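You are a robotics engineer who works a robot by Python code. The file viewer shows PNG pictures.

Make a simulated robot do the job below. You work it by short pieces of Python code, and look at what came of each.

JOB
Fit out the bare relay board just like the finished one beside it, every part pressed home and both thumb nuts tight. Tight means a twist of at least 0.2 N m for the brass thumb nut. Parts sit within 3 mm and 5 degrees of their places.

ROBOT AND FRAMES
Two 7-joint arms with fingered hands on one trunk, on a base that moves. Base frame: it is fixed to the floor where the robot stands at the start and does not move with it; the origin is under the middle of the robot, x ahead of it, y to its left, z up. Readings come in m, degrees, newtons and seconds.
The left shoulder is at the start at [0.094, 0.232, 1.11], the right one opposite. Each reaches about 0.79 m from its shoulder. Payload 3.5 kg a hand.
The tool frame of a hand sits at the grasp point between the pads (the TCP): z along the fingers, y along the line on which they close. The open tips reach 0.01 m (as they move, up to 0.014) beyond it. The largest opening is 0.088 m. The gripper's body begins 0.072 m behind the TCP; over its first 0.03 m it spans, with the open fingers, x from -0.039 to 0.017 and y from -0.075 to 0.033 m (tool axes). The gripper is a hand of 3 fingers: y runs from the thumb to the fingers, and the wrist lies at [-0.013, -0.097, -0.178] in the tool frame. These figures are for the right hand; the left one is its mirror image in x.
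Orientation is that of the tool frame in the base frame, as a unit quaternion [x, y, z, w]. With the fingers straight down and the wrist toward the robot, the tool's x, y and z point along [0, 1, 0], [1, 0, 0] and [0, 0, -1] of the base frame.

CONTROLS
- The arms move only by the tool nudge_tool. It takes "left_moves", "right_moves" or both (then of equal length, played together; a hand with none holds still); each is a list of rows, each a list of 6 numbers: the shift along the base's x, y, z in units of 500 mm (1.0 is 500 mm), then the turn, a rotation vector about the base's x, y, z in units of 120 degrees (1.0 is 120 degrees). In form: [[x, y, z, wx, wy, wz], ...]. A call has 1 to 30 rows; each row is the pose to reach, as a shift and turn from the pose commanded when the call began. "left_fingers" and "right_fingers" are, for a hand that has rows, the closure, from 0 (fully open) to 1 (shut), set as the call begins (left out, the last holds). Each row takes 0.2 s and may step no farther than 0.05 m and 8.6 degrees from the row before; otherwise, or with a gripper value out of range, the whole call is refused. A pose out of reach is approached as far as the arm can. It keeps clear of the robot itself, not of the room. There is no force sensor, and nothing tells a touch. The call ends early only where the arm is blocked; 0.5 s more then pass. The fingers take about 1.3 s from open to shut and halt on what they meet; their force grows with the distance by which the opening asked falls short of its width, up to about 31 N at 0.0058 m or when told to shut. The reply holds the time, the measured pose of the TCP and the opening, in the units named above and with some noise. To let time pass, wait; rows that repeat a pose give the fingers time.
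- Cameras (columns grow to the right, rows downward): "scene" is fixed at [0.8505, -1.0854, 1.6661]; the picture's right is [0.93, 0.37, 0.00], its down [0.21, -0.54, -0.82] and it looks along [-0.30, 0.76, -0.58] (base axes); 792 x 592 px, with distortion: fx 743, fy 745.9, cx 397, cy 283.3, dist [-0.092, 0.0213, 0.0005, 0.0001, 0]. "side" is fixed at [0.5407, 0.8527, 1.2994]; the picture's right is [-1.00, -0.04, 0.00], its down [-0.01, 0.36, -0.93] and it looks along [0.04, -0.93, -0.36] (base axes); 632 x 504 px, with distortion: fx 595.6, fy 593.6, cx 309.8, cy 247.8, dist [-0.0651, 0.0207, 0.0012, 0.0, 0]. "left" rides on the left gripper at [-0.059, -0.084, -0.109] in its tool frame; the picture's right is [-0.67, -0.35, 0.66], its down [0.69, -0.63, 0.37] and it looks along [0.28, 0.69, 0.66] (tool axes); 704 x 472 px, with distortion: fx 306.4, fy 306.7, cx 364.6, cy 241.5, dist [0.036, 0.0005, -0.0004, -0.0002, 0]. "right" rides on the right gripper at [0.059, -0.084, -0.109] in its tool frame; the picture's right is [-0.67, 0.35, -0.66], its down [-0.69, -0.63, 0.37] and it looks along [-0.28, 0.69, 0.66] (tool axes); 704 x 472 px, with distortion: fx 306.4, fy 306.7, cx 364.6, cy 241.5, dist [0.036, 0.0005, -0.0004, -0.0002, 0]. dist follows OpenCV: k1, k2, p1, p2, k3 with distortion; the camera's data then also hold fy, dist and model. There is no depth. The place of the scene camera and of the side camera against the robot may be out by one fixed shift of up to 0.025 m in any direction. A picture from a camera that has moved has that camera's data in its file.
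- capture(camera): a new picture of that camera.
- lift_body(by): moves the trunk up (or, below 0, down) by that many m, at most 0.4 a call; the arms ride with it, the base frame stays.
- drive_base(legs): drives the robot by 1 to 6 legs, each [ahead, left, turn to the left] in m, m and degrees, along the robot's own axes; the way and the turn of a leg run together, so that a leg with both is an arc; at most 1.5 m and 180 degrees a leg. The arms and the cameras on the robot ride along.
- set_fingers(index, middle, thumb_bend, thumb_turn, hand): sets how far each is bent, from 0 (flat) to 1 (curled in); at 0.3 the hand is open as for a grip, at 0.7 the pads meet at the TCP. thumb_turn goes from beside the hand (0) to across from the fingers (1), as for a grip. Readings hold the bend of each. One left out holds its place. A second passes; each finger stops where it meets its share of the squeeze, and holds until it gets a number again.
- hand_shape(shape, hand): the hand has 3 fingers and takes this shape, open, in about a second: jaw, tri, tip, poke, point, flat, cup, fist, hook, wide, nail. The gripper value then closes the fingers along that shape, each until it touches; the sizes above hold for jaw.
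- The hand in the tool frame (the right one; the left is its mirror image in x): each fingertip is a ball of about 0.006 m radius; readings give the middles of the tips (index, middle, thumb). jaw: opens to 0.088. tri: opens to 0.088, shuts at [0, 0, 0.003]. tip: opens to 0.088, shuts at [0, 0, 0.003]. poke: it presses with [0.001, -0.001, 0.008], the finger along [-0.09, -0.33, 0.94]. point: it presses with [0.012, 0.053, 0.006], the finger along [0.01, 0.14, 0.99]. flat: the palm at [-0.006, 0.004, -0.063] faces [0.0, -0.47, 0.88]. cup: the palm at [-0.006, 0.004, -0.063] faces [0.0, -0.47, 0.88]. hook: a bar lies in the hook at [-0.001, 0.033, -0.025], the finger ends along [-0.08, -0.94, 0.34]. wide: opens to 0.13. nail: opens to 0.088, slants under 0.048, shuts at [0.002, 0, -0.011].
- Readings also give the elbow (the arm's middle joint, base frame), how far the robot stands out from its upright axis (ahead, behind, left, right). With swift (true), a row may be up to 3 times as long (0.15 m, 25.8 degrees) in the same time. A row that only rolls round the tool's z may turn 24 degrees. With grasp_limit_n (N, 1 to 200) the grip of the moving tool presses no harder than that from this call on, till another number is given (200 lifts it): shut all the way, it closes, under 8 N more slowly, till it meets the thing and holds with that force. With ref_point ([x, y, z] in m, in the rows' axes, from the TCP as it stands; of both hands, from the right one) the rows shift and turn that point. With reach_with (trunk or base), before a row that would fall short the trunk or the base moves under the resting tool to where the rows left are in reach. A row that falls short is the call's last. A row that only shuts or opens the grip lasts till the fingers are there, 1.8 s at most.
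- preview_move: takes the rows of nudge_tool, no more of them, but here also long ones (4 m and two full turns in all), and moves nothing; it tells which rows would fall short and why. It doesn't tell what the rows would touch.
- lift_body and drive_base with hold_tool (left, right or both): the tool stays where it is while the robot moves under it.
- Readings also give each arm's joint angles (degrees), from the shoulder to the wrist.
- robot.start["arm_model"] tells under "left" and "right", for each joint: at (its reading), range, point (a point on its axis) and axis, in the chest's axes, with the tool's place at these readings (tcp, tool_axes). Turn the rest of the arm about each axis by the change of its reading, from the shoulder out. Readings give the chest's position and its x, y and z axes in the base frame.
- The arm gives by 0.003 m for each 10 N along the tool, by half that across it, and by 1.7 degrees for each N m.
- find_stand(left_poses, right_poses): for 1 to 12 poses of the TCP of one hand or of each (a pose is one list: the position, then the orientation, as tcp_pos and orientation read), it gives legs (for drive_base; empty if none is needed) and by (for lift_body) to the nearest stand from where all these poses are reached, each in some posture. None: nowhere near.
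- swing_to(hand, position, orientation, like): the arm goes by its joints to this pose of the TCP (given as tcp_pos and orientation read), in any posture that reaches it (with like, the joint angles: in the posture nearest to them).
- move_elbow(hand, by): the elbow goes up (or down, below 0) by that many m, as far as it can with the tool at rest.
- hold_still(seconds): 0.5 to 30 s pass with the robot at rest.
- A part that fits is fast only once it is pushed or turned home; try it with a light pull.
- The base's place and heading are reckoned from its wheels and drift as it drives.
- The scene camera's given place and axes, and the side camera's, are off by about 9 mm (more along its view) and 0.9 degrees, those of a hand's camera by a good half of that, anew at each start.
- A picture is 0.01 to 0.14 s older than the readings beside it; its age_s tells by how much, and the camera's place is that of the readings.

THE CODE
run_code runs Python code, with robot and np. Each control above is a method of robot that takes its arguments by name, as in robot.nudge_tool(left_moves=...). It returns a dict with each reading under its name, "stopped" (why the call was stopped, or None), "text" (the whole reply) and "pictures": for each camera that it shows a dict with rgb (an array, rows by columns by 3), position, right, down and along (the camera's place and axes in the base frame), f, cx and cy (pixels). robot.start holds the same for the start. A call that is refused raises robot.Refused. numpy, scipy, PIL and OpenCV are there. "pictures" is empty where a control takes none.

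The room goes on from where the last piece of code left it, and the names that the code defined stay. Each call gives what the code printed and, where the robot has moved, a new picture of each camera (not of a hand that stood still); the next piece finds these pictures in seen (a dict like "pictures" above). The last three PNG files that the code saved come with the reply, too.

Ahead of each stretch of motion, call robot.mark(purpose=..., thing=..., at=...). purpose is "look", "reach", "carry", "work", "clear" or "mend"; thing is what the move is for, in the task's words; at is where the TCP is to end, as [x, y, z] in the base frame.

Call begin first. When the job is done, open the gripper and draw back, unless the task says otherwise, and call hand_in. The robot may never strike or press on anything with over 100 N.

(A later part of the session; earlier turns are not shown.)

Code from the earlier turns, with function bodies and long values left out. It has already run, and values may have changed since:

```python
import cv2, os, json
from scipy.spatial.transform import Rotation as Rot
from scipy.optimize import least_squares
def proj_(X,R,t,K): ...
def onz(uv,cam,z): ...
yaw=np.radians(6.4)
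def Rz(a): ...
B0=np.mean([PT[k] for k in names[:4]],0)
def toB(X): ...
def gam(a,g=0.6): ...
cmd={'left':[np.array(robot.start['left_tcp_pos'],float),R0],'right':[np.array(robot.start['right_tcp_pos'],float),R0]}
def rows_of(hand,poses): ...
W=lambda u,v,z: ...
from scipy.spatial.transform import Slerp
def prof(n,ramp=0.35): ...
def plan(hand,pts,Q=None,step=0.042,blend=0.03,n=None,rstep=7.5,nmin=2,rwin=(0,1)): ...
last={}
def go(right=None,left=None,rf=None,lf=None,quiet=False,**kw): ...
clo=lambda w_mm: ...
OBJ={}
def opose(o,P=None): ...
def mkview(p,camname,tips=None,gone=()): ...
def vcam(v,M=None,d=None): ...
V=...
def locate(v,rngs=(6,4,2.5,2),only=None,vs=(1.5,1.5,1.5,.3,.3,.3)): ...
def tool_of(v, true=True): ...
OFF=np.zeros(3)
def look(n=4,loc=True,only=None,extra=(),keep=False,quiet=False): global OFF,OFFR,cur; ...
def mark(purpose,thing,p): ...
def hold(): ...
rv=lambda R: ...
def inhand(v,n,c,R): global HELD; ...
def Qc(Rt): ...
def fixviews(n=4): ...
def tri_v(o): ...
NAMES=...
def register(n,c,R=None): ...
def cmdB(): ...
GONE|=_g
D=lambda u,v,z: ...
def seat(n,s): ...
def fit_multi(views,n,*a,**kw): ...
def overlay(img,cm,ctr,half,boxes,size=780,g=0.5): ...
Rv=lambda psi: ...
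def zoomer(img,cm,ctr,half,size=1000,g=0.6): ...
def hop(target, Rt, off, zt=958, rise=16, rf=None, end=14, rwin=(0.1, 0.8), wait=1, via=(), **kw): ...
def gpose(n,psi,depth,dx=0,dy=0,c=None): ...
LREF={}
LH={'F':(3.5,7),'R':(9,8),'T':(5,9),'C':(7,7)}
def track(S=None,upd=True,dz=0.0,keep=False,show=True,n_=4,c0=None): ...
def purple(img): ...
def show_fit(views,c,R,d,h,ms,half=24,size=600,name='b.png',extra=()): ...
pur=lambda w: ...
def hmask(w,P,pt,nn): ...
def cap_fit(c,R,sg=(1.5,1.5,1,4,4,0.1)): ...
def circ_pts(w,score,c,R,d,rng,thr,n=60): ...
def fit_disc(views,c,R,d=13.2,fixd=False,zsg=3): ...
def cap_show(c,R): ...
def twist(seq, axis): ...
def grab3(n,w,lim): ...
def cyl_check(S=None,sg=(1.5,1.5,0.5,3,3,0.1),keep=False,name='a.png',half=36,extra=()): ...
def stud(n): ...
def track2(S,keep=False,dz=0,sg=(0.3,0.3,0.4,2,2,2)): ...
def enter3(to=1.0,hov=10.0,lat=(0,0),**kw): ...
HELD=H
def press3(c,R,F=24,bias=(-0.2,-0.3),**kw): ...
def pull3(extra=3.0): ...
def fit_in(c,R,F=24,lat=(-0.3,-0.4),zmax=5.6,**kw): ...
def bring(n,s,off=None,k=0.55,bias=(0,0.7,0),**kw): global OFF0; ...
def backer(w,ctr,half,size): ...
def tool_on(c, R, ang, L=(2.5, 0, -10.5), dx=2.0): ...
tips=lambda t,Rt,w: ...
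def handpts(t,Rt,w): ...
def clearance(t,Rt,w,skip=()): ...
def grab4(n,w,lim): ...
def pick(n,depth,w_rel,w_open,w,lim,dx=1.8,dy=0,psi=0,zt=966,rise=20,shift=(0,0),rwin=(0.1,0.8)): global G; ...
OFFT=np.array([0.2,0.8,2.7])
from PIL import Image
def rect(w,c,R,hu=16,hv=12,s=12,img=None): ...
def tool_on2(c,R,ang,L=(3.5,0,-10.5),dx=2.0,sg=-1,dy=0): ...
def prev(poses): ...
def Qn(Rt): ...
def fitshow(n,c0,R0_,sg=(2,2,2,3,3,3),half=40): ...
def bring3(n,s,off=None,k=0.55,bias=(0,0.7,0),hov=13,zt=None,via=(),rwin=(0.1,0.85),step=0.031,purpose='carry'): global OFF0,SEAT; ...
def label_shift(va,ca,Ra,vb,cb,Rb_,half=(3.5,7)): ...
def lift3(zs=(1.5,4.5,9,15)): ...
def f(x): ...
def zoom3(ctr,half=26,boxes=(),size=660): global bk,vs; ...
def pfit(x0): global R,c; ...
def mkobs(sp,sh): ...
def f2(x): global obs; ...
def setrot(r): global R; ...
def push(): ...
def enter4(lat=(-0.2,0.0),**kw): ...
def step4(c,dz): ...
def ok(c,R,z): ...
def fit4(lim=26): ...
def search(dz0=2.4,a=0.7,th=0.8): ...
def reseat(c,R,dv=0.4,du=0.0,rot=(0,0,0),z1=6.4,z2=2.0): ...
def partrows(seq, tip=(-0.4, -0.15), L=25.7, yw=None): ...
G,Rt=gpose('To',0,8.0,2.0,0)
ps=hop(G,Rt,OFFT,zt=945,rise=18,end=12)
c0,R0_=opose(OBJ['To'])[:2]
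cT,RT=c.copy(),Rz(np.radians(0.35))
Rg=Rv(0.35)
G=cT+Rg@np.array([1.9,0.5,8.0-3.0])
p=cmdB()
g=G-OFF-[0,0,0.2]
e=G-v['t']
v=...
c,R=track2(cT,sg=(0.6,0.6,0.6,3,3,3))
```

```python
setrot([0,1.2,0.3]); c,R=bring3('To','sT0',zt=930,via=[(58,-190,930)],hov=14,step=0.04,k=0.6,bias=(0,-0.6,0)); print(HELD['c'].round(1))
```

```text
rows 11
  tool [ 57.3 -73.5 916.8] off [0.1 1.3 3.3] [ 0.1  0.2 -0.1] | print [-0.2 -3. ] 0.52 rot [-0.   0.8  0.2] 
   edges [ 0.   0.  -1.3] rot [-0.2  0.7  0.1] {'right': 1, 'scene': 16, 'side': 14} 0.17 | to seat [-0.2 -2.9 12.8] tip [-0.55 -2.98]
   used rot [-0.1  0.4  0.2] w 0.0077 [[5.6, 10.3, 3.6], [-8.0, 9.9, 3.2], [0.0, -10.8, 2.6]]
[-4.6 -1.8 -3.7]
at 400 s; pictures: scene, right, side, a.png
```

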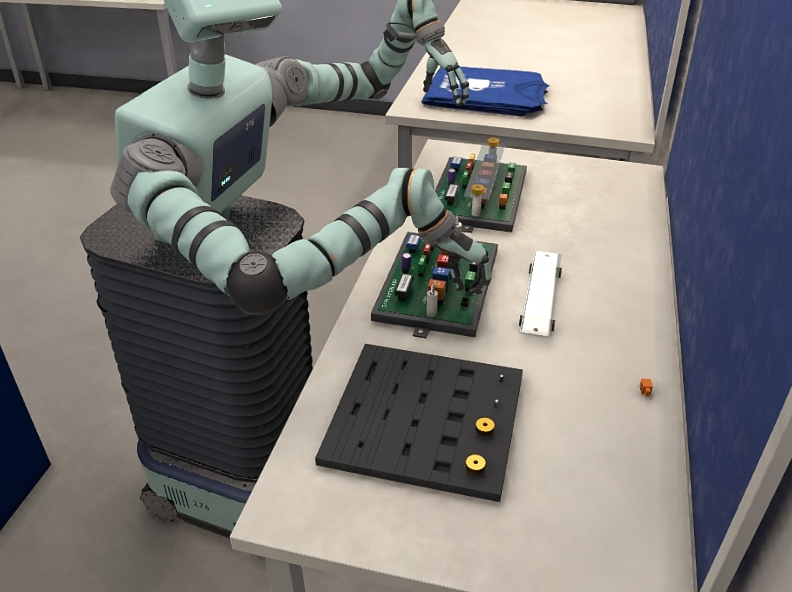

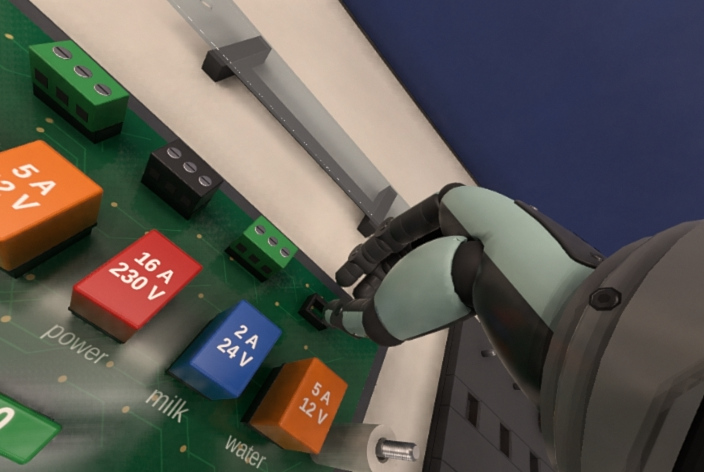

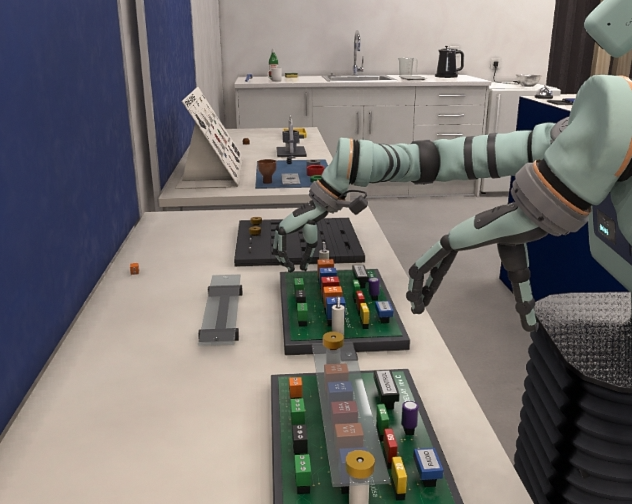

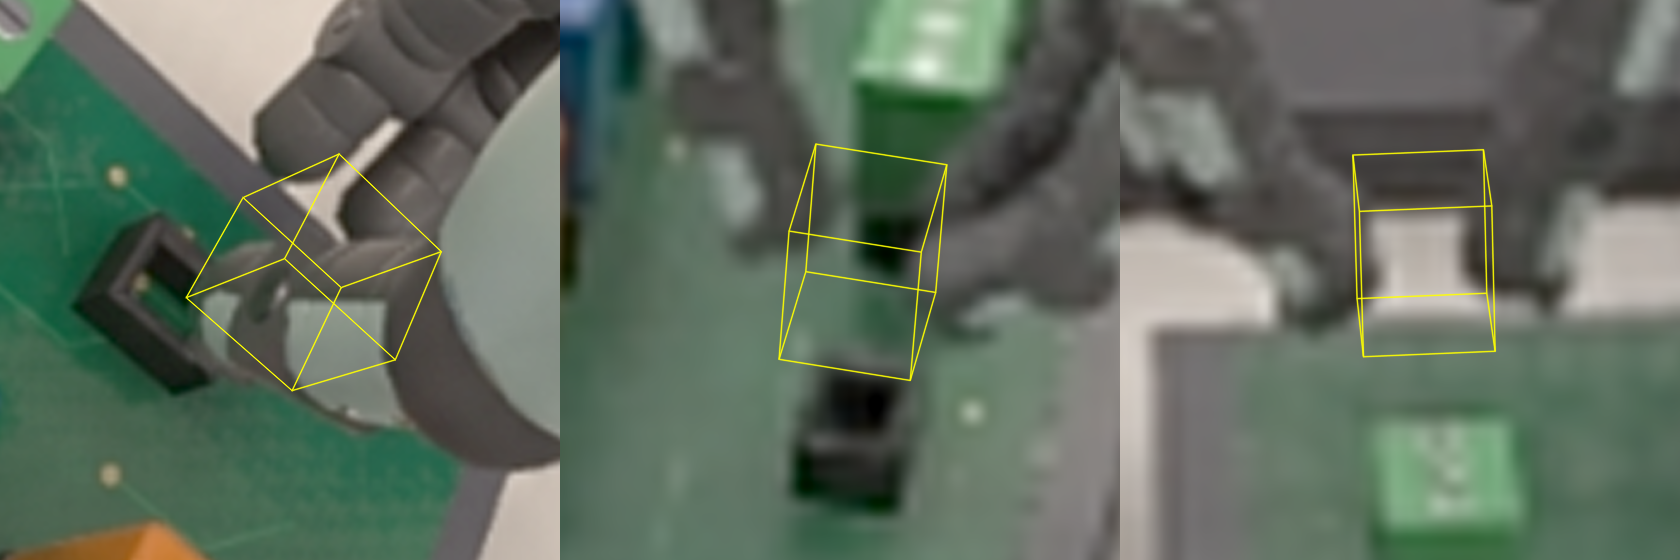

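```python
V.pop(); fv=fixviews(16)
X=tri_v([(fv[0],np.array([646,386.])),(fv[1],np.array([134.5,268.]))]); print(X, W(*np.ravel(X)[:3]) if not isinstance(X,tuple) else W(*X[0]))
X=np.ravel(X[0] if isinstance(X,tuple) else X)
Image.fromarray(np.hstack([zoomer(w['rgb'],vcam(w),X,32,800,0.8)[0] for w in fv])).save('a.png')
for k in('stands out','chest position','chest axes','trunk travel left (down, up)','robot x, y, heading','right_elbow'): print(k,last[k])
P=onz(np.array([[678,330.],[686,450],[690,560]]),vcam(fv[0]),862); print('far table edge',P.round(0))
P=onz(np.array([[232,541.],[330,320],[428,141]]),vcam(fv[0]),862); print('near table edge',P.round(0),[W(*p_).round(3) for p_ in P])
```

```text
[ 365.7043 -197.5581  869.5254] [ 0.9334 -0.1827  0.8695]
stands out [0.658, 0.23, 0.589, 0.427]
chest position [0.0364, 0.0013, 1.0954]
chest axes [[0.9782, -0.0001, -0.2078], [0.0, 1.0, -0.0009], [0.2078, 0.0009, 0.9782]]
trunk travel left (down, up) [-0.175, 0.28]
robot x, y, heading [0.0002, 0.0009, -0.3]
right_elbow [0.3625, -0.3592, 1.0395]
far table edge [[ 425.  -33.  862.]
 [ 424. -311.  862.]
 [ 420. -496.  862.]]
near table edge [[-147. -609.  862.]
 [-166. -154.  862.]
 [-153.  582.  862.]] [array([ 0.47 , -0.648,  0.862]), array([ 0.4  , -0.199,  0.862]), array([0.331, 0.534, 0.862])]
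at 400 s; pictures: a.png
```

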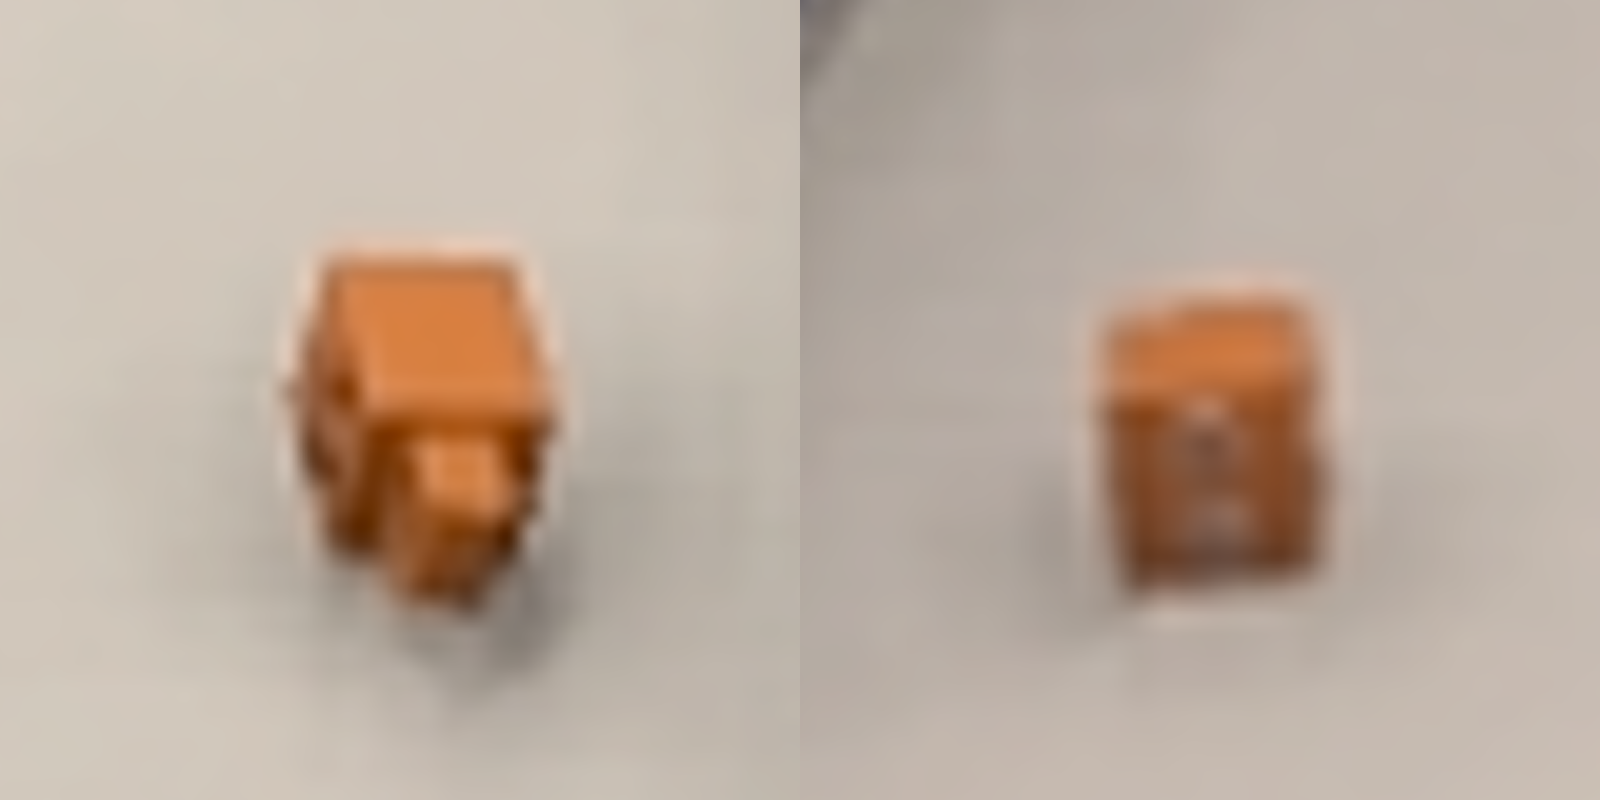

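```python
b0=backer(fv[0],X,32,800); b1=backer(fv[1],X,32,800); szO=opose(OBJ['To'])[2]; print(szO)
def lying(ps_,n):  # own u axis along heading, own top toward the left of it, own -v end up
    u=np.array([np.cos(np.radians(n)),np.sin(np.radians(n)),0]); z=np.array([-u[1],u[0],0]); return np.c_[u,np.cross(z,u),z]
a,b,h=szO[0]/2,szO[1]/2,szO[2]
ob=[(0,(-a,-b,0),(325,258)),(0,(a,-b,0),(518,262)),(0,(-a,-b,-h),(360,412)),(0,(a,-b,-h),(556,410)),(1,(a,-b,0),(305,405)),(1,(-a,-b,0),(505,385)),(1,(a,b,0),(322,590)),(1,(-a,b,0),(528,572))]
def f3(x):
    R=lying(0,x[3]); return np.concatenate([proj_(x[:3]+R@np.array(L,float),*vcam(fv[i]))[0]-(b0,b1)[i](p) for i,L,p in ob])
r=least_squares(f3,[*X,15]); print(r.x.round(1),r.fun.round(1))
cL,RL=r.x[:3].copy(),lying(0,r.x[3])
c,R,cnt,e=fit_multi(fv,'To',cL,RL,sg=(2,2,2,1,1,5),rngs=(3,2,1.5)); print(c.round(1),np.degrees(Rot.from_matrix(R@RL.T).as_rotvec()).round(1),cnt,e)
Image.fromarray(np.hstack([overlay(w['rgb'],vcam(w),X,32,[(c,R,szO,(255,255,0))],size=700,g=0.8)[1] for w in fv])).save('a.png')
cL,RL=c.copy(),R.copy()
def tool2(c,R,ang,L=(0,0,-8.0),tip=(2.5,0,3.0),skew=0):
    # two-tip pinch along the block's own u; approach ang degrees from its top toward its -v end
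    a_=np.radians(ang); zt=-(np.cos(a_)*R[:,2]-np.sin(a_)*R[:,1]); yt=R[:,0]; Rt=np.c_[np.cross(yt,zt),yt,zt]@Rz(np.radians(skew))
    return c+R@np.array(L,float)-Rt@np.array(tip,float),Rt
S=seat('To','sT0')
def pose7(t,Rt): return [float(x) for x in (*W(*t),*Qn(Rt).as_quat())]
for ang in(45,50,60):
    t1,R1=tool2(cL,RL,ang); t2,R2=tool2(S+[0,0,5.5],np.eye(3),ang)
    print(ang,t1.round(0),clearance(t2,R2,13,skip=('sT0',)))
    r=robot.find_stand(right_poses=[pose7(t1,R1),pose7(t2,R2)]); print({k:v for k,v in r.items() if k in('legs','by')} if isinstance(r,dict) else r, r.get('text','')[:200] if isinstance(r,dict) else '')
```

```text
[14.7107 16.6676 17.6096]
[ 364.1 -188.4  868.9   10.2] [-0.1 -0.3 -0.4 -0.1  0.2 -0.1 -0.1  0.4 -0.1 -0.3 -0.2 -0.3  0.1  0.3 -0.3  0.2]
[ 364.2 -188.5  869. ] [-0.1 -0.2  0.6] {'scene': 31, 'side': 24} 0.11
45 [ 366. -196.  873.] [(5.6, 'studm'), (6.0, 'Ro1@'), (6.9, 'SP1@')]
{'legs': [[0.15, 0.075, 0.0], [0.0, 0.0, 15.0]], 'by': -0.1} legs: [[0.15, 0.075, 0.0], [0.0, 0.0, 15.0]]
by: -0.1
50 [ 366. -196.  873.] [(5.0, 'SP1@'), (5.8, 'studm'), (6.3, 'Ro1@')]
{'legs': [[0.15, 0.075, 0.0], [0.0, 0.0, 15.0]], 'by': -0.1} legs: [[0.15, 0.075, 0.0], [0.0, 0.0, 15.0]]
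by: -0.1
60 [ 366. -197.  873.] [(3.1, 'SP1@'), (7.1, 'Ro1@'), (7.3, 'studm')]
{'legs': [[0.3, 0.075, 0.0]], 'by': 0.0} legs: [[0.3, 0.075, 0.0]]
by: 0.0
at 400 s; pictures: scene, side, a.png
```

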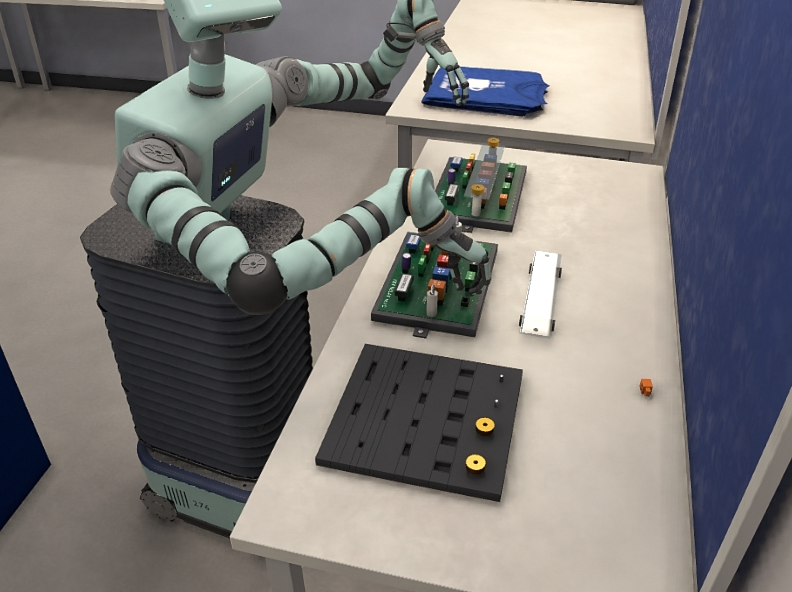

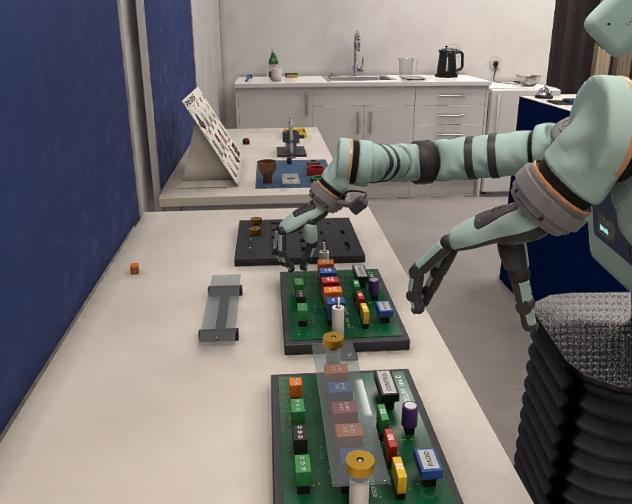

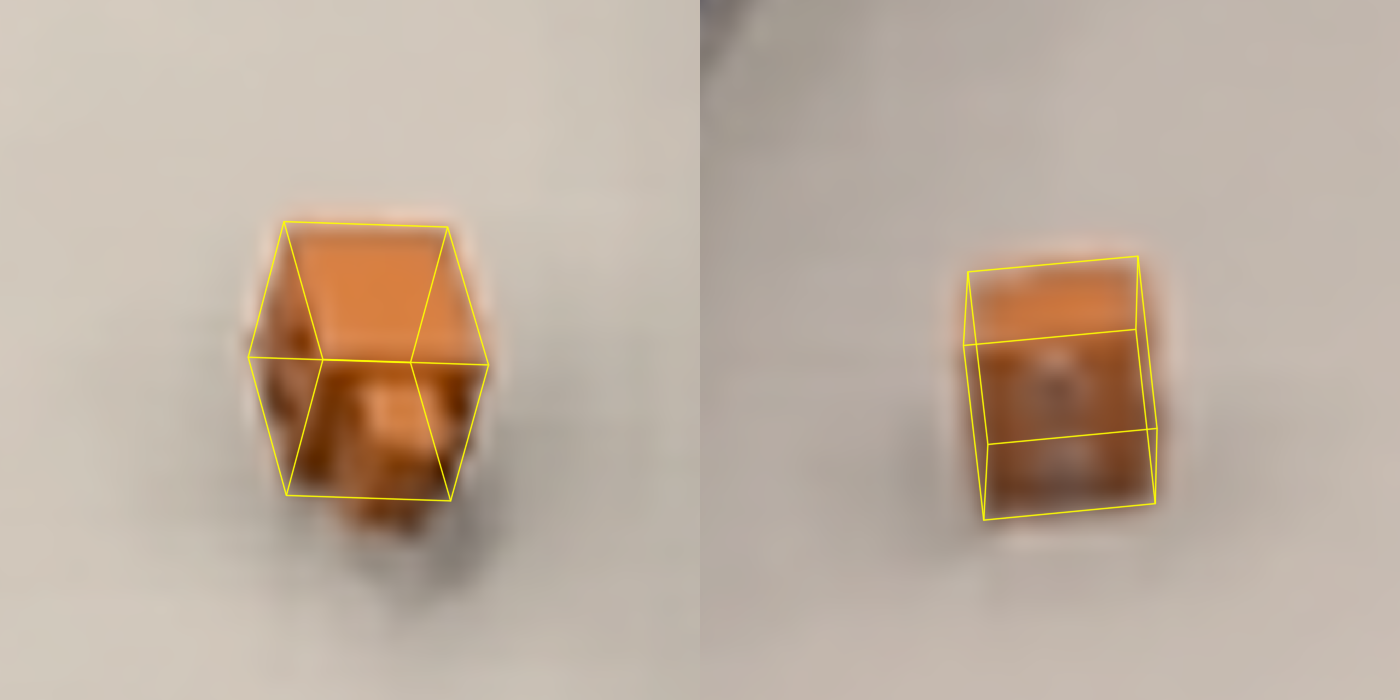

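```python
im=fv[0]['rgb']; Image.fromarray(cv2.resize(gam(im[150:560,40:380],0.6),None,fx=2.4,fy=2.4,interpolation=cv2.INTER_CUBIC)).save('a.png')
im=fv[1]['rgb']; Image.fromarray(cv2.resize(gam(im[200:504,380:632],0.6),None,fx=3,fy=3,interpolation=cv2.INTER_CUBIC)).save('b.png')
for ang in(45,55,90):
  t1,R1=tool2(cL,RL,ang)
  for dx_,dy_ in((0,0),(0.12,0),(0.16,0),(0.12,-0.1)):
    print(ang,dx_,dy_,prev([(W(56,-75,1000),cmd['right'][1]),(W(*t1)-[dx_,dy_,0],Qn(R1))]).split('right fingertips')[0][:420].replace('\n',' | '))
```

```text
45 0 0 right hand would fall short: row 2 (row 2: the arm is stretched; short by 0.167 m and 21.0 degrees; no clear posture reaches the last pose from here; it does with the base 0.2 m ahead and 0.0 to the left; with reach_with the robot looks for a place from which the rows are in reach) | 
45 0.12 0 right hand would fall short: row 2 (row 2: the arm is stretched; short by 0.029 m and 5.0 degrees; the last pose is in reach with the trunk moved by -0.15 m; with reach_with the robot looks for a place from which the rows are in reach) | 
45 0.16 0 every row is in reach | 
45 0.12 -0.1 right hand would fall short: row 2 (row 2: the arm is stretched; short by 0.058 m and 11.0 degrees; the last pose is in reach with the trunk moved by -0.1 m; with reach_with the robot looks for a place from which the rows are in reach) | 
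55 0 0 right hand would fall short: row 2 (row 2: the arm is stretched; short by 0.168 m and 17.0 degrees; no clear posture reaches the last pose from here; it does with the base 0.2 m ahead and 0.0 to the left; with reach_with the robot looks for a place from which the rows are in reach) | 
55 0.12 0 right hand would fall short: row 2 (row 2: the arm is stretched; short by 0.029 m and 4.0 degrees; the last pose is in reach with the trunk moved by -0.15 m; with reach_with the robot looks for a place from which the rows are in reach) | 
55 0.16 0 every row is in reach | 
55 0.12 -0.1 right hand would fall short: row 2 (row 2: the arm is stretched; short by 0.056 m and 8.0 degrees; the last pose is in reach with the trunk moved by -0.1 m; with reach_with the robot looks for a place from which the rows are in reach) | 
90 0 0 right hand would fall short: row 2 (row 2: the arm is stretched; short by 0.176 m and 5.0 degrees; no clear posture reaches the last pose from here; it does with the base 0.2 m ahead and 0.0 to the left and the trunk moved by -0.15; with reach_with the robot looks for a place from which the rows are in reach) | 
90 0.12 0 right hand would fall short: row 2 (row 2: the arm is stretched; short by 0.048 m and 2.0 degrees; the last pose is in reach with the trunk moved by -0.1 m; with reach_with the robot looks for a place from which the rows are in reach) | 
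90 0.16 0 every row is in reach | 
90 0.12 -0.1 right hand would fall short: row 2 (row 2: the arm is stretched; short by 0.057 m and 2.0 degrees; the last pose is in reach with the trunk moved by -0.15 m; with reach_with the robot looks for a place from which the rows are in reach) |
at 400 s; pictures: scene, side, a.png, b.png
```

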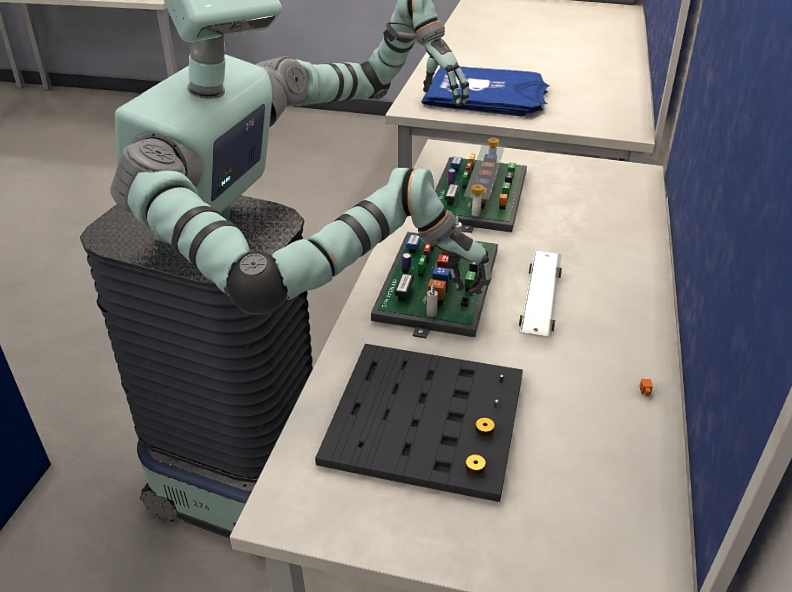

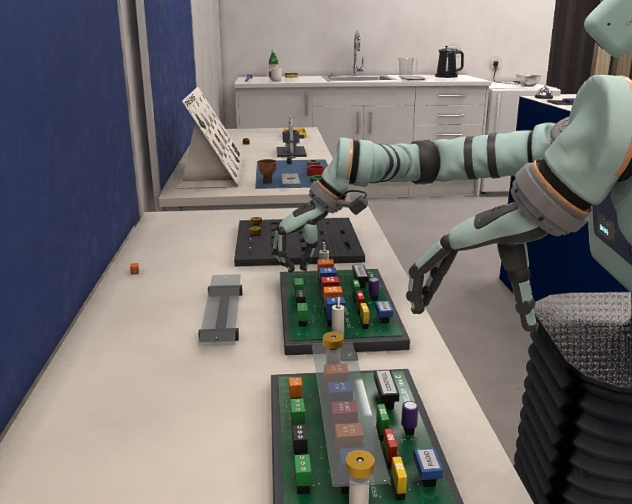

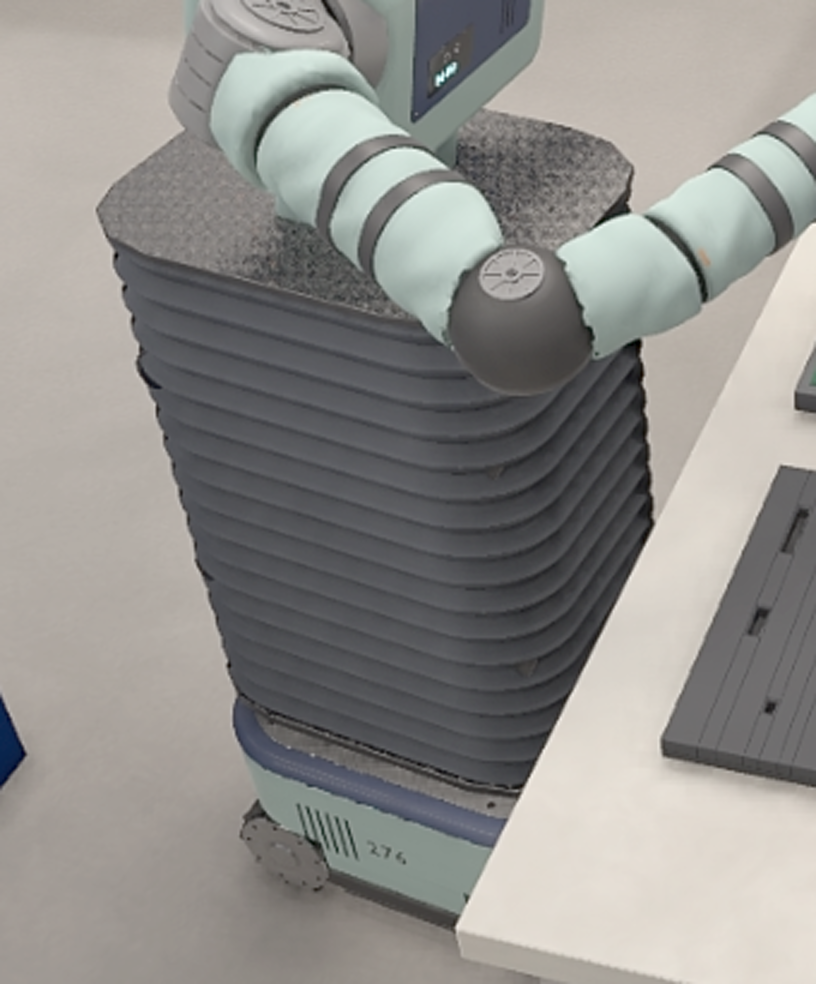

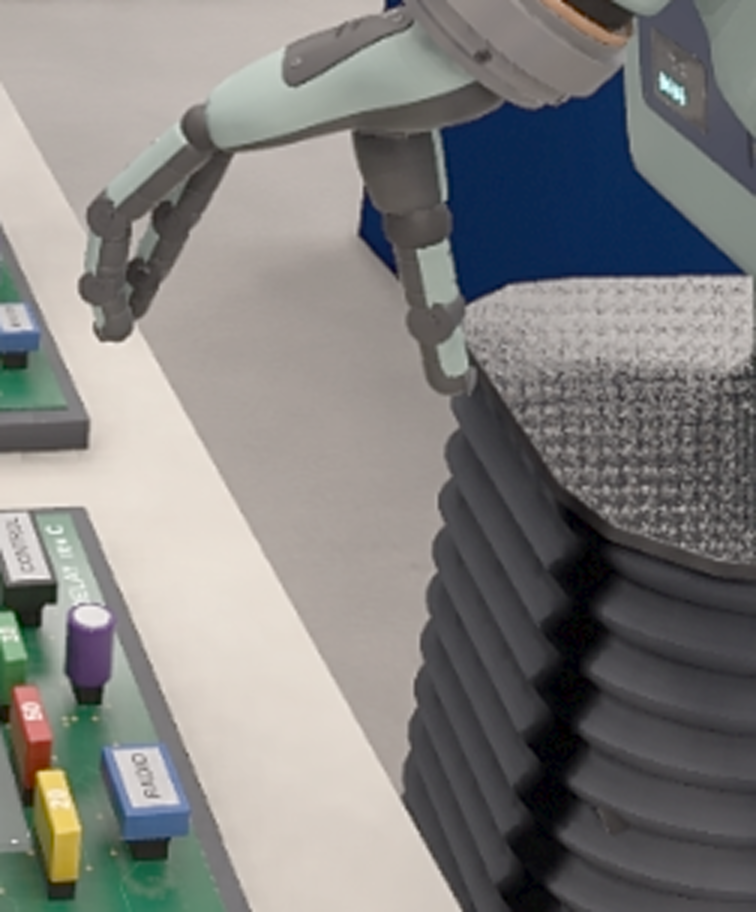

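```python
Xc=tri_v([(fv[0],np.array([303.3,220.8])),(fv[1],np.array([566.7,365.7]))]); Xc=np.ravel(Xc[0] if isinstance(Xc,tuple) else Xc); print(Xc.round(0),W(*Xc).round(3))
for px in([535.7,301.7],[536,318],[552,345]): print(W(*onz(np.array([px]),vcam(fv[1]),Xc[2])[0]).round(3))
P=onz(np.array([[380+0/3,200+85/3],[380+130/3,200+325/3],[380+400/3,200+795/3]]),vcam(fv[1]),860.7); print('edge',P.round(0),[W(*p_).round(3).tolist() for p_ in P])
print(robot.start['text'][:1500])
```

```text
[-331.  165.  846.] [0.201 0.1   0.846]
[ 0.186 -0.11   0.846]
[ 0.205 -0.046  0.846]
[0.208 0.044 0.846]
edge [[-154. -421.  861.]
 [-153.   -2.  861.]
 [-158.  382.  861.]] [[0.442, -0.463, 0.861], [0.396, -0.046, 0.861], [0.348, 0.335, 0.861]]
time_s: 0.0
left_tcp_pos: [0.5425, -0.0173, 1.1523]
left_orientation: [0.707, 0.707, 0.0, -0.002]
left_grip_width: 0.0878
left_shape: jaw
left_bend: [0.3, 0.3, 0.3, 0.97]
left_fingertips: [[-0.0052, 0.0497, 0.0021], [0.0081, 0.0493, 0.0022], [0.0001, -0.0504, 0.0005]]
left_joint angles: [112.5, 30.9, -48.0, 84.1, 116.1, -139.1, 120.8]
left_elbow: [0.3832, 0.2403, 1.1927]
right_tcp_pos: [0.3556, -0.437, 1.2135]
right_orientation: [0.707, 0.707, 0.0, 0.0]
right_grip_width: 0.0874
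right_shape: jaw
right_bend: [0.3, 0.3, 0.3, 0.97]
right_fingertips: [[0.0057, 0.0487, 0.0016], [-0.0086, 0.0505, 0.0033], [0.0002, -0.0506, 0.0005]]
right_joint angles: [60.1, 146.6, -30.7, 105.2, 161.2, -81.0, 24.7]
right_elbow: [-0.0133, -0.4353, 1.2976]
trunk travel left (down, up): [-0.175, 0.28]
robot x, y, heading: [0.0002, 0.0009, -0.3]
stands out: [0.606, 0.23, 0.31, 0.514]
chest position: [0.0349, -0.002, 1.0944]
chest axes: [[0.9782, 0.0003, -0.2077], [0.0, 1.0, 0.0014], [0.2077, -0.0014, 0.9782]]
at 400 s; pictures: none, as the robot has not moved
```

```python
def rel(p,Q,st):
    Rs=Rot.from_rotvec([0,0,np.radians(st[2])]); return Rs.inv().apply(np.array(p)-[st[0],st[1],0]),Rs.inv()*Q
ANG=48
t1,R1=tool2(cL,RL,ANG); t2,R2=tool2(S+[0,0,5.5],np.eye(3),ANG); sl=Slerp([0,1],Rot.from_matrix([R1,R2]))
for st in((0.098,0.017,20),(0.11,0.015,15),(0.09,0.02,25)):
    seq=[(t1+[-60,0,60],sl(0.2).as_matrix()),(t1+[0,0,25],R1),(t1,R1),(t1+[0,0,30],R1),(t1+[-120,40,90],sl(0.5).as_matrix()),(t2+[20,0,70],R2),(t2,R2)]
    ps=[(W(56,-75,1000),cmd['right'][1])]+[rel(W(*t),Qn(R_),st) for t,R_ in seq]
    print(st,prev(ps).split('right fingertips')[0][:400].replace('\n',' | '))
    ps=[(W(56,-75,1000),cmd['right'][1]),rel(W(*(t1+[20,0,0])),Qn(R1),st)]
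    print('   +20mm',prev(ps).split('right fingertips')[0][:200].replace('\n',' | '))
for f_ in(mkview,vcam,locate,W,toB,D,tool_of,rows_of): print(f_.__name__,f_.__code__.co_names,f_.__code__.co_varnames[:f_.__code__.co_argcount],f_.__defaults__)
print(cur['nom'],cur['d'])
```

```text
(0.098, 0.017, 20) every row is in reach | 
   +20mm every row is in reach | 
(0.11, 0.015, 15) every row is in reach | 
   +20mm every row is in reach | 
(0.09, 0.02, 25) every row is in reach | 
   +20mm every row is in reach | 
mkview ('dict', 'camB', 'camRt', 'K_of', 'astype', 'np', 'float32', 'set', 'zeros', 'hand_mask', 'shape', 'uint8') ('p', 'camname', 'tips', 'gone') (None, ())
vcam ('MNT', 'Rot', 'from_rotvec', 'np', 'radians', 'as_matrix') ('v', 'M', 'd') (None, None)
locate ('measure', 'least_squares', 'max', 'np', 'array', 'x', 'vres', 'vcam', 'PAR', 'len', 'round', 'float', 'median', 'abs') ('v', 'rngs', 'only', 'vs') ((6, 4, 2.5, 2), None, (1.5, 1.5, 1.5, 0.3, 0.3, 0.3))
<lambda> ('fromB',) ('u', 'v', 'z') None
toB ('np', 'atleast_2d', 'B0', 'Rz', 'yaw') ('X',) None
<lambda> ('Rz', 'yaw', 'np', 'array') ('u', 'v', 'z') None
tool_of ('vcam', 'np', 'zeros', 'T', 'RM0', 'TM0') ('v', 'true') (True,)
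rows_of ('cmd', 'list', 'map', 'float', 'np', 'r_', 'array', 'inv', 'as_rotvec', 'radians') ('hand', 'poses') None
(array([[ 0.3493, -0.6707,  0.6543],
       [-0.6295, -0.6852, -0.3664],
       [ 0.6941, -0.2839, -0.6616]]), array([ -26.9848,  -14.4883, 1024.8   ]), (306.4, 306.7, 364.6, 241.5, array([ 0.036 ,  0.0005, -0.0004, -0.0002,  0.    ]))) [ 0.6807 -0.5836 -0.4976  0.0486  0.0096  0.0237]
at 400 s; pictures: scene, side
```

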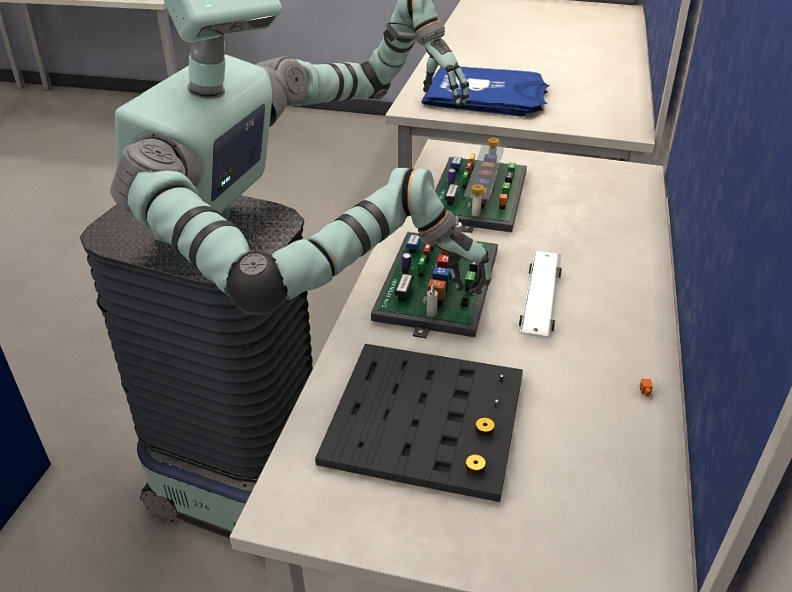

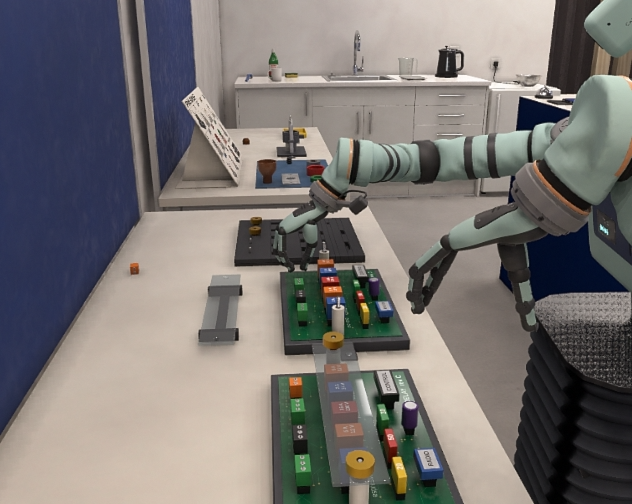

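```python
B00=np.array(B0,float).copy(); yaw00=float(yaw); _mk=mkview
def mkview(p,camname,tips=None,gone=()):
    global B0,yaw
    if camname in('scene','side'):
        sv=B0,yaw; B0,yaw=B00,yaw00
        try: return _mk(p,camname,tips,gone)
        finally: B0,yaw=sv
    return _mk(p,camname,tips,gone)
print(B00,yaw00)
ST=(0.1087,0.0143,15)
pp,QQ=rel(W(255,-195,985),Qn(sl(0.1).as_matrix()),ST); print(pp)
p=cmdB(); Q0=cmd['right'][1]
ps=plan('right',[W(p[0]+5,p[1],985),pp],QQ,blend=0.04,rwin=(0.25,1.0)); print(len(ps),min(clearance(toB(a_)[0]*1000+OFF,Rz(yaw).T@b_.as_matrix(),10)[0] for a_,b_ in ps),prev(ps)[:40])
mark('mend','orange terminal block',t1)
go(right=ps); print(last['right_elbow'],last['right_joint angles'])
r=robot.hand_shape(shape='tip',hand='right'); last.clear(); last.update(r); print(r['stopped'],r['right_bend'],r['right_grip_width'],np.round(np.array(r['right_fingertips'])*1000,1).tolist())
```

```text
[ 0.548  -0.0271  0.8704] 0.1117010721276371
[ 0.6366 -0.3846  0.985 ]
12 (19.3, 'Ro1@') every row is in reach
right fingertips a
t=403.1 stop None cmdB [  48.2 -365.2  985. ] err [-2.1  1.4  1.7] rot [ 0.24 -0.16  0.27] w 0.0076
[0.2953, -0.4609, 1.0979] [76.9, 70.1, -50.8, 93.7, 74.3, -101.4, 57.8]
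None [0.32, 0.91, 0.37, 0.98] 0.0754 [[1.4, 48.5, 1.9], [-7.0, -4.9, -36.2], [-0.2, -49.1, 1.0]]
at 404 s; pictures: scene, right, side
```

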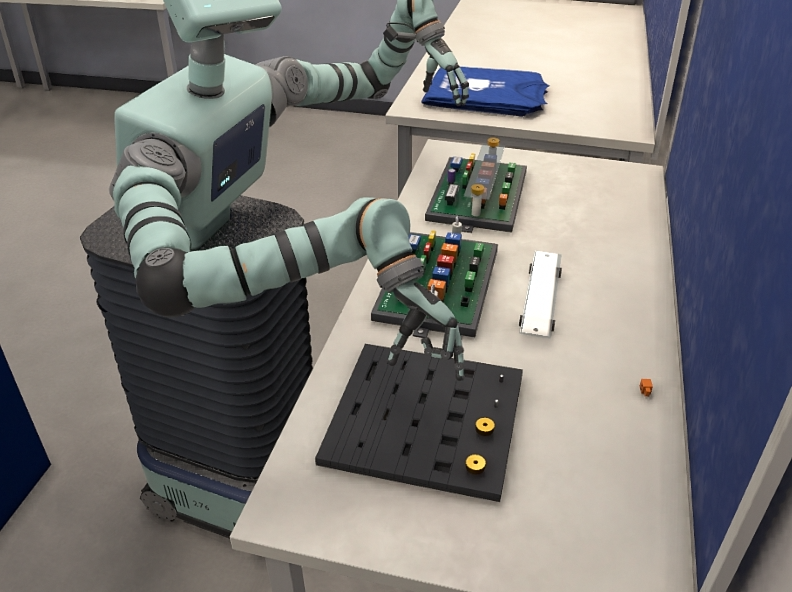

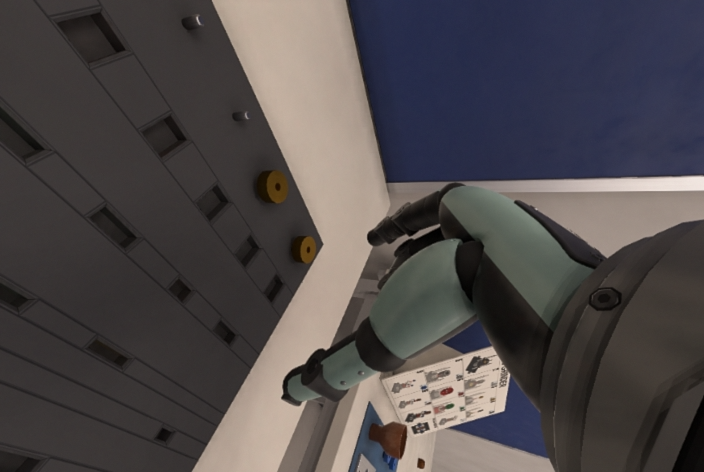

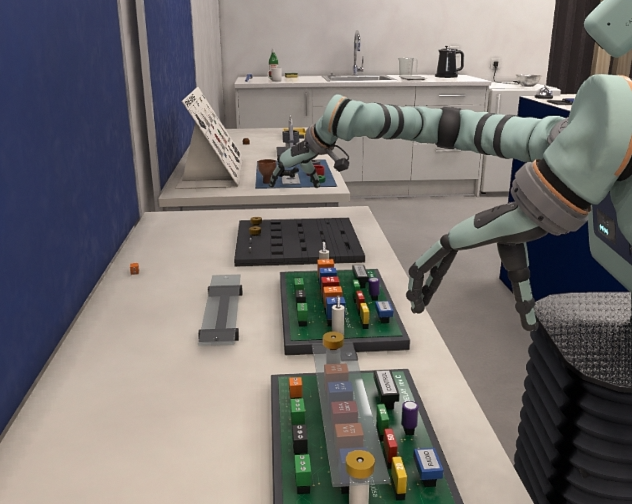

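```python
v=look(); OFFpre=OFF.copy(); od0=list(last['robot x, y, heading'])
def after_drive(r,od0):
    last.clear(); last.update(r); od=r['robot x, y, heading']; Rr=Rot.from_rotvec([0,0,np.radians(od[2]-od0[2])])
    for h in('right','left'):
        p,Q=cmd[h]; cmd[h]=[Rr.apply(p-[od0[0],od0[1],0])+[od[0],od[1],0],Rr*Q]
        print(h,'reading-cmd',np.round((np.array(r[h+'_tcp_pos'])-cmd[h][0])*1000,1),np.round(np.degrees((Rot.from_quat(r[h+'_orientation'])*cmd[h][1].inv()).as_rotvec()),2))
    print('t',r['time_s'],r['stopped'],od,r['right_elbow'])
mark('mend','orange terminal block',t1)
r=robot.drive_base(legs=[[0.11,0,15]]); after_drive(r,od0)
```

```text
look (163, 0.07) tool [  47.5 -363.9  987.6] vis-nom [-0.3 -0.8  0.5] off [-0.6  1.3  2.6] [ 0.03 -0.31  0.22] tcp-reading [-1.4  0.2 -0.9]
right reading-cmd [-2.  -7.6  3.4] [ 0.03  0.12 -0.37]
left reading-cmd [ 4.5 -1.6  0.1] [-0.07  0.09 -0.48]
t 408.1 None [0.105, 0.0146, 15.2] [0.5102, -0.3548, 1.102]
at 408 s; pictures: scene, right, left, side
```

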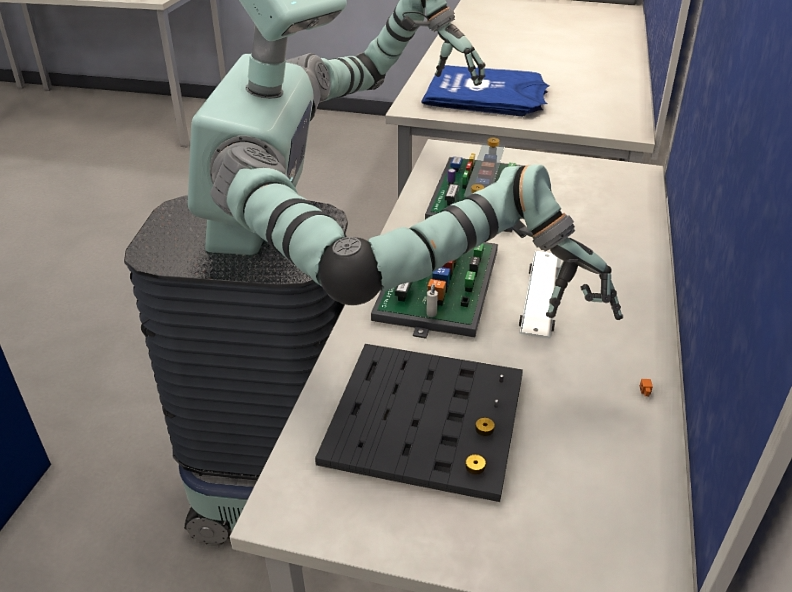

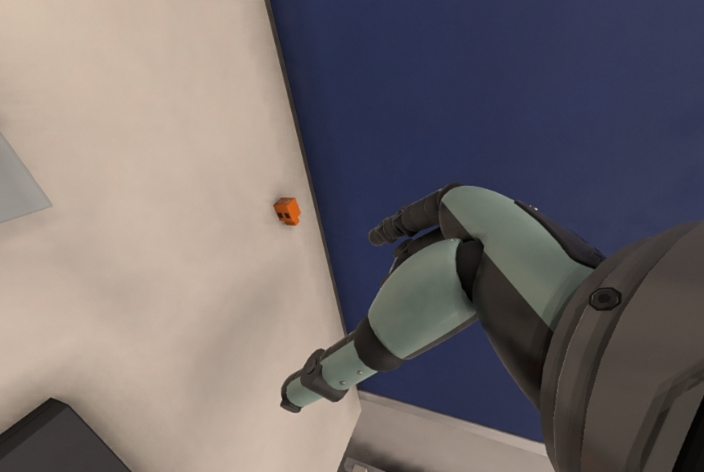

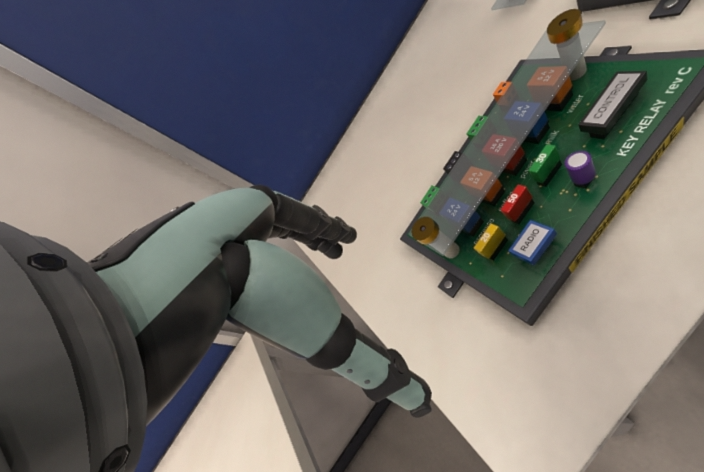

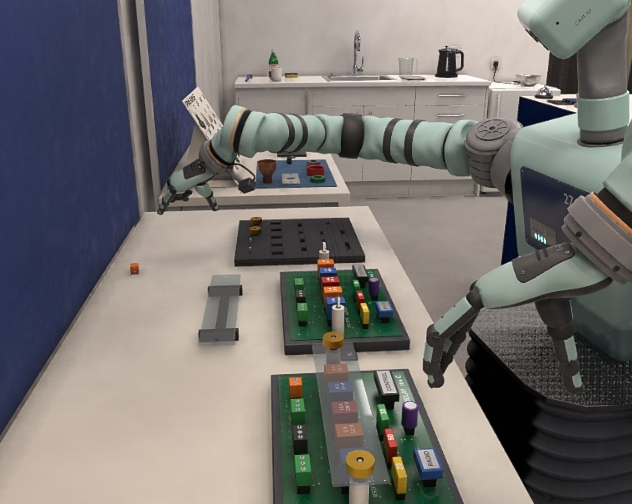

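```python
Rr=Rot.from_rotvec([0,0,np.radians(-0.55)])
for h in('right','left'):
    p,Q=cmd[h]; o=np.array([0.105,0.0146,0]); cmd[h]=[Rr.apply(p-o)+o,Rr*Q]
    print(h,np.round((np.array(last[h+'_tcp_pos'])-cmd[h][0])*1000,1),np.round(np.degrees((Rot.from_quat(last[h+'_orientation'])*cmd[h][1].inv()).as_rotvec()),2))
v=look(8,loc=False); fv=fixviews(8); V1=v
trb=opose(OBJ['tray']); tips=np.array(last['right_fingertips'])*1000
ims=[overlay(v['rgb'],vcam(v),cL,35,[(cL,RL,szO,(255,255,0))],size=600,g=0.7)[1],overlay(v['rgb'],vcam(v),trb[0]+trb[1]@[trb[2][0]/2,trb[2][1]/2,0],35,[(*trb,(0,255,255))],size=600,g=0.7)[1]]
ims+=[overlay(w['rgb'],vcam(w),v['t'],75,[(v['t']+v['Rt']@tp,v['Rt'],[8,8,0.1],(255,255,0)) for tp in tips],size=600,g=0.7)[1] for w in fv]
Image.fromarray(np.vstack([np.hstack(ims[:2]),np.hstack(ims[2:])])).save('a.png')
```

```text
right [-0.  -0.7  3.4] [0.03 0.12 0.18]
left [0.1 1.4 0.1] [-0.07  0.09  0.07]
look None tool [ 251.1 -195.2  987.3] vis-nom [0. 0. 0.] off [0.1 0.6 2.3] [-0.03  0.    0.18] tcp-reading [-0.2 -1.3  1.1]
at 411 s; pictures: a.png
```

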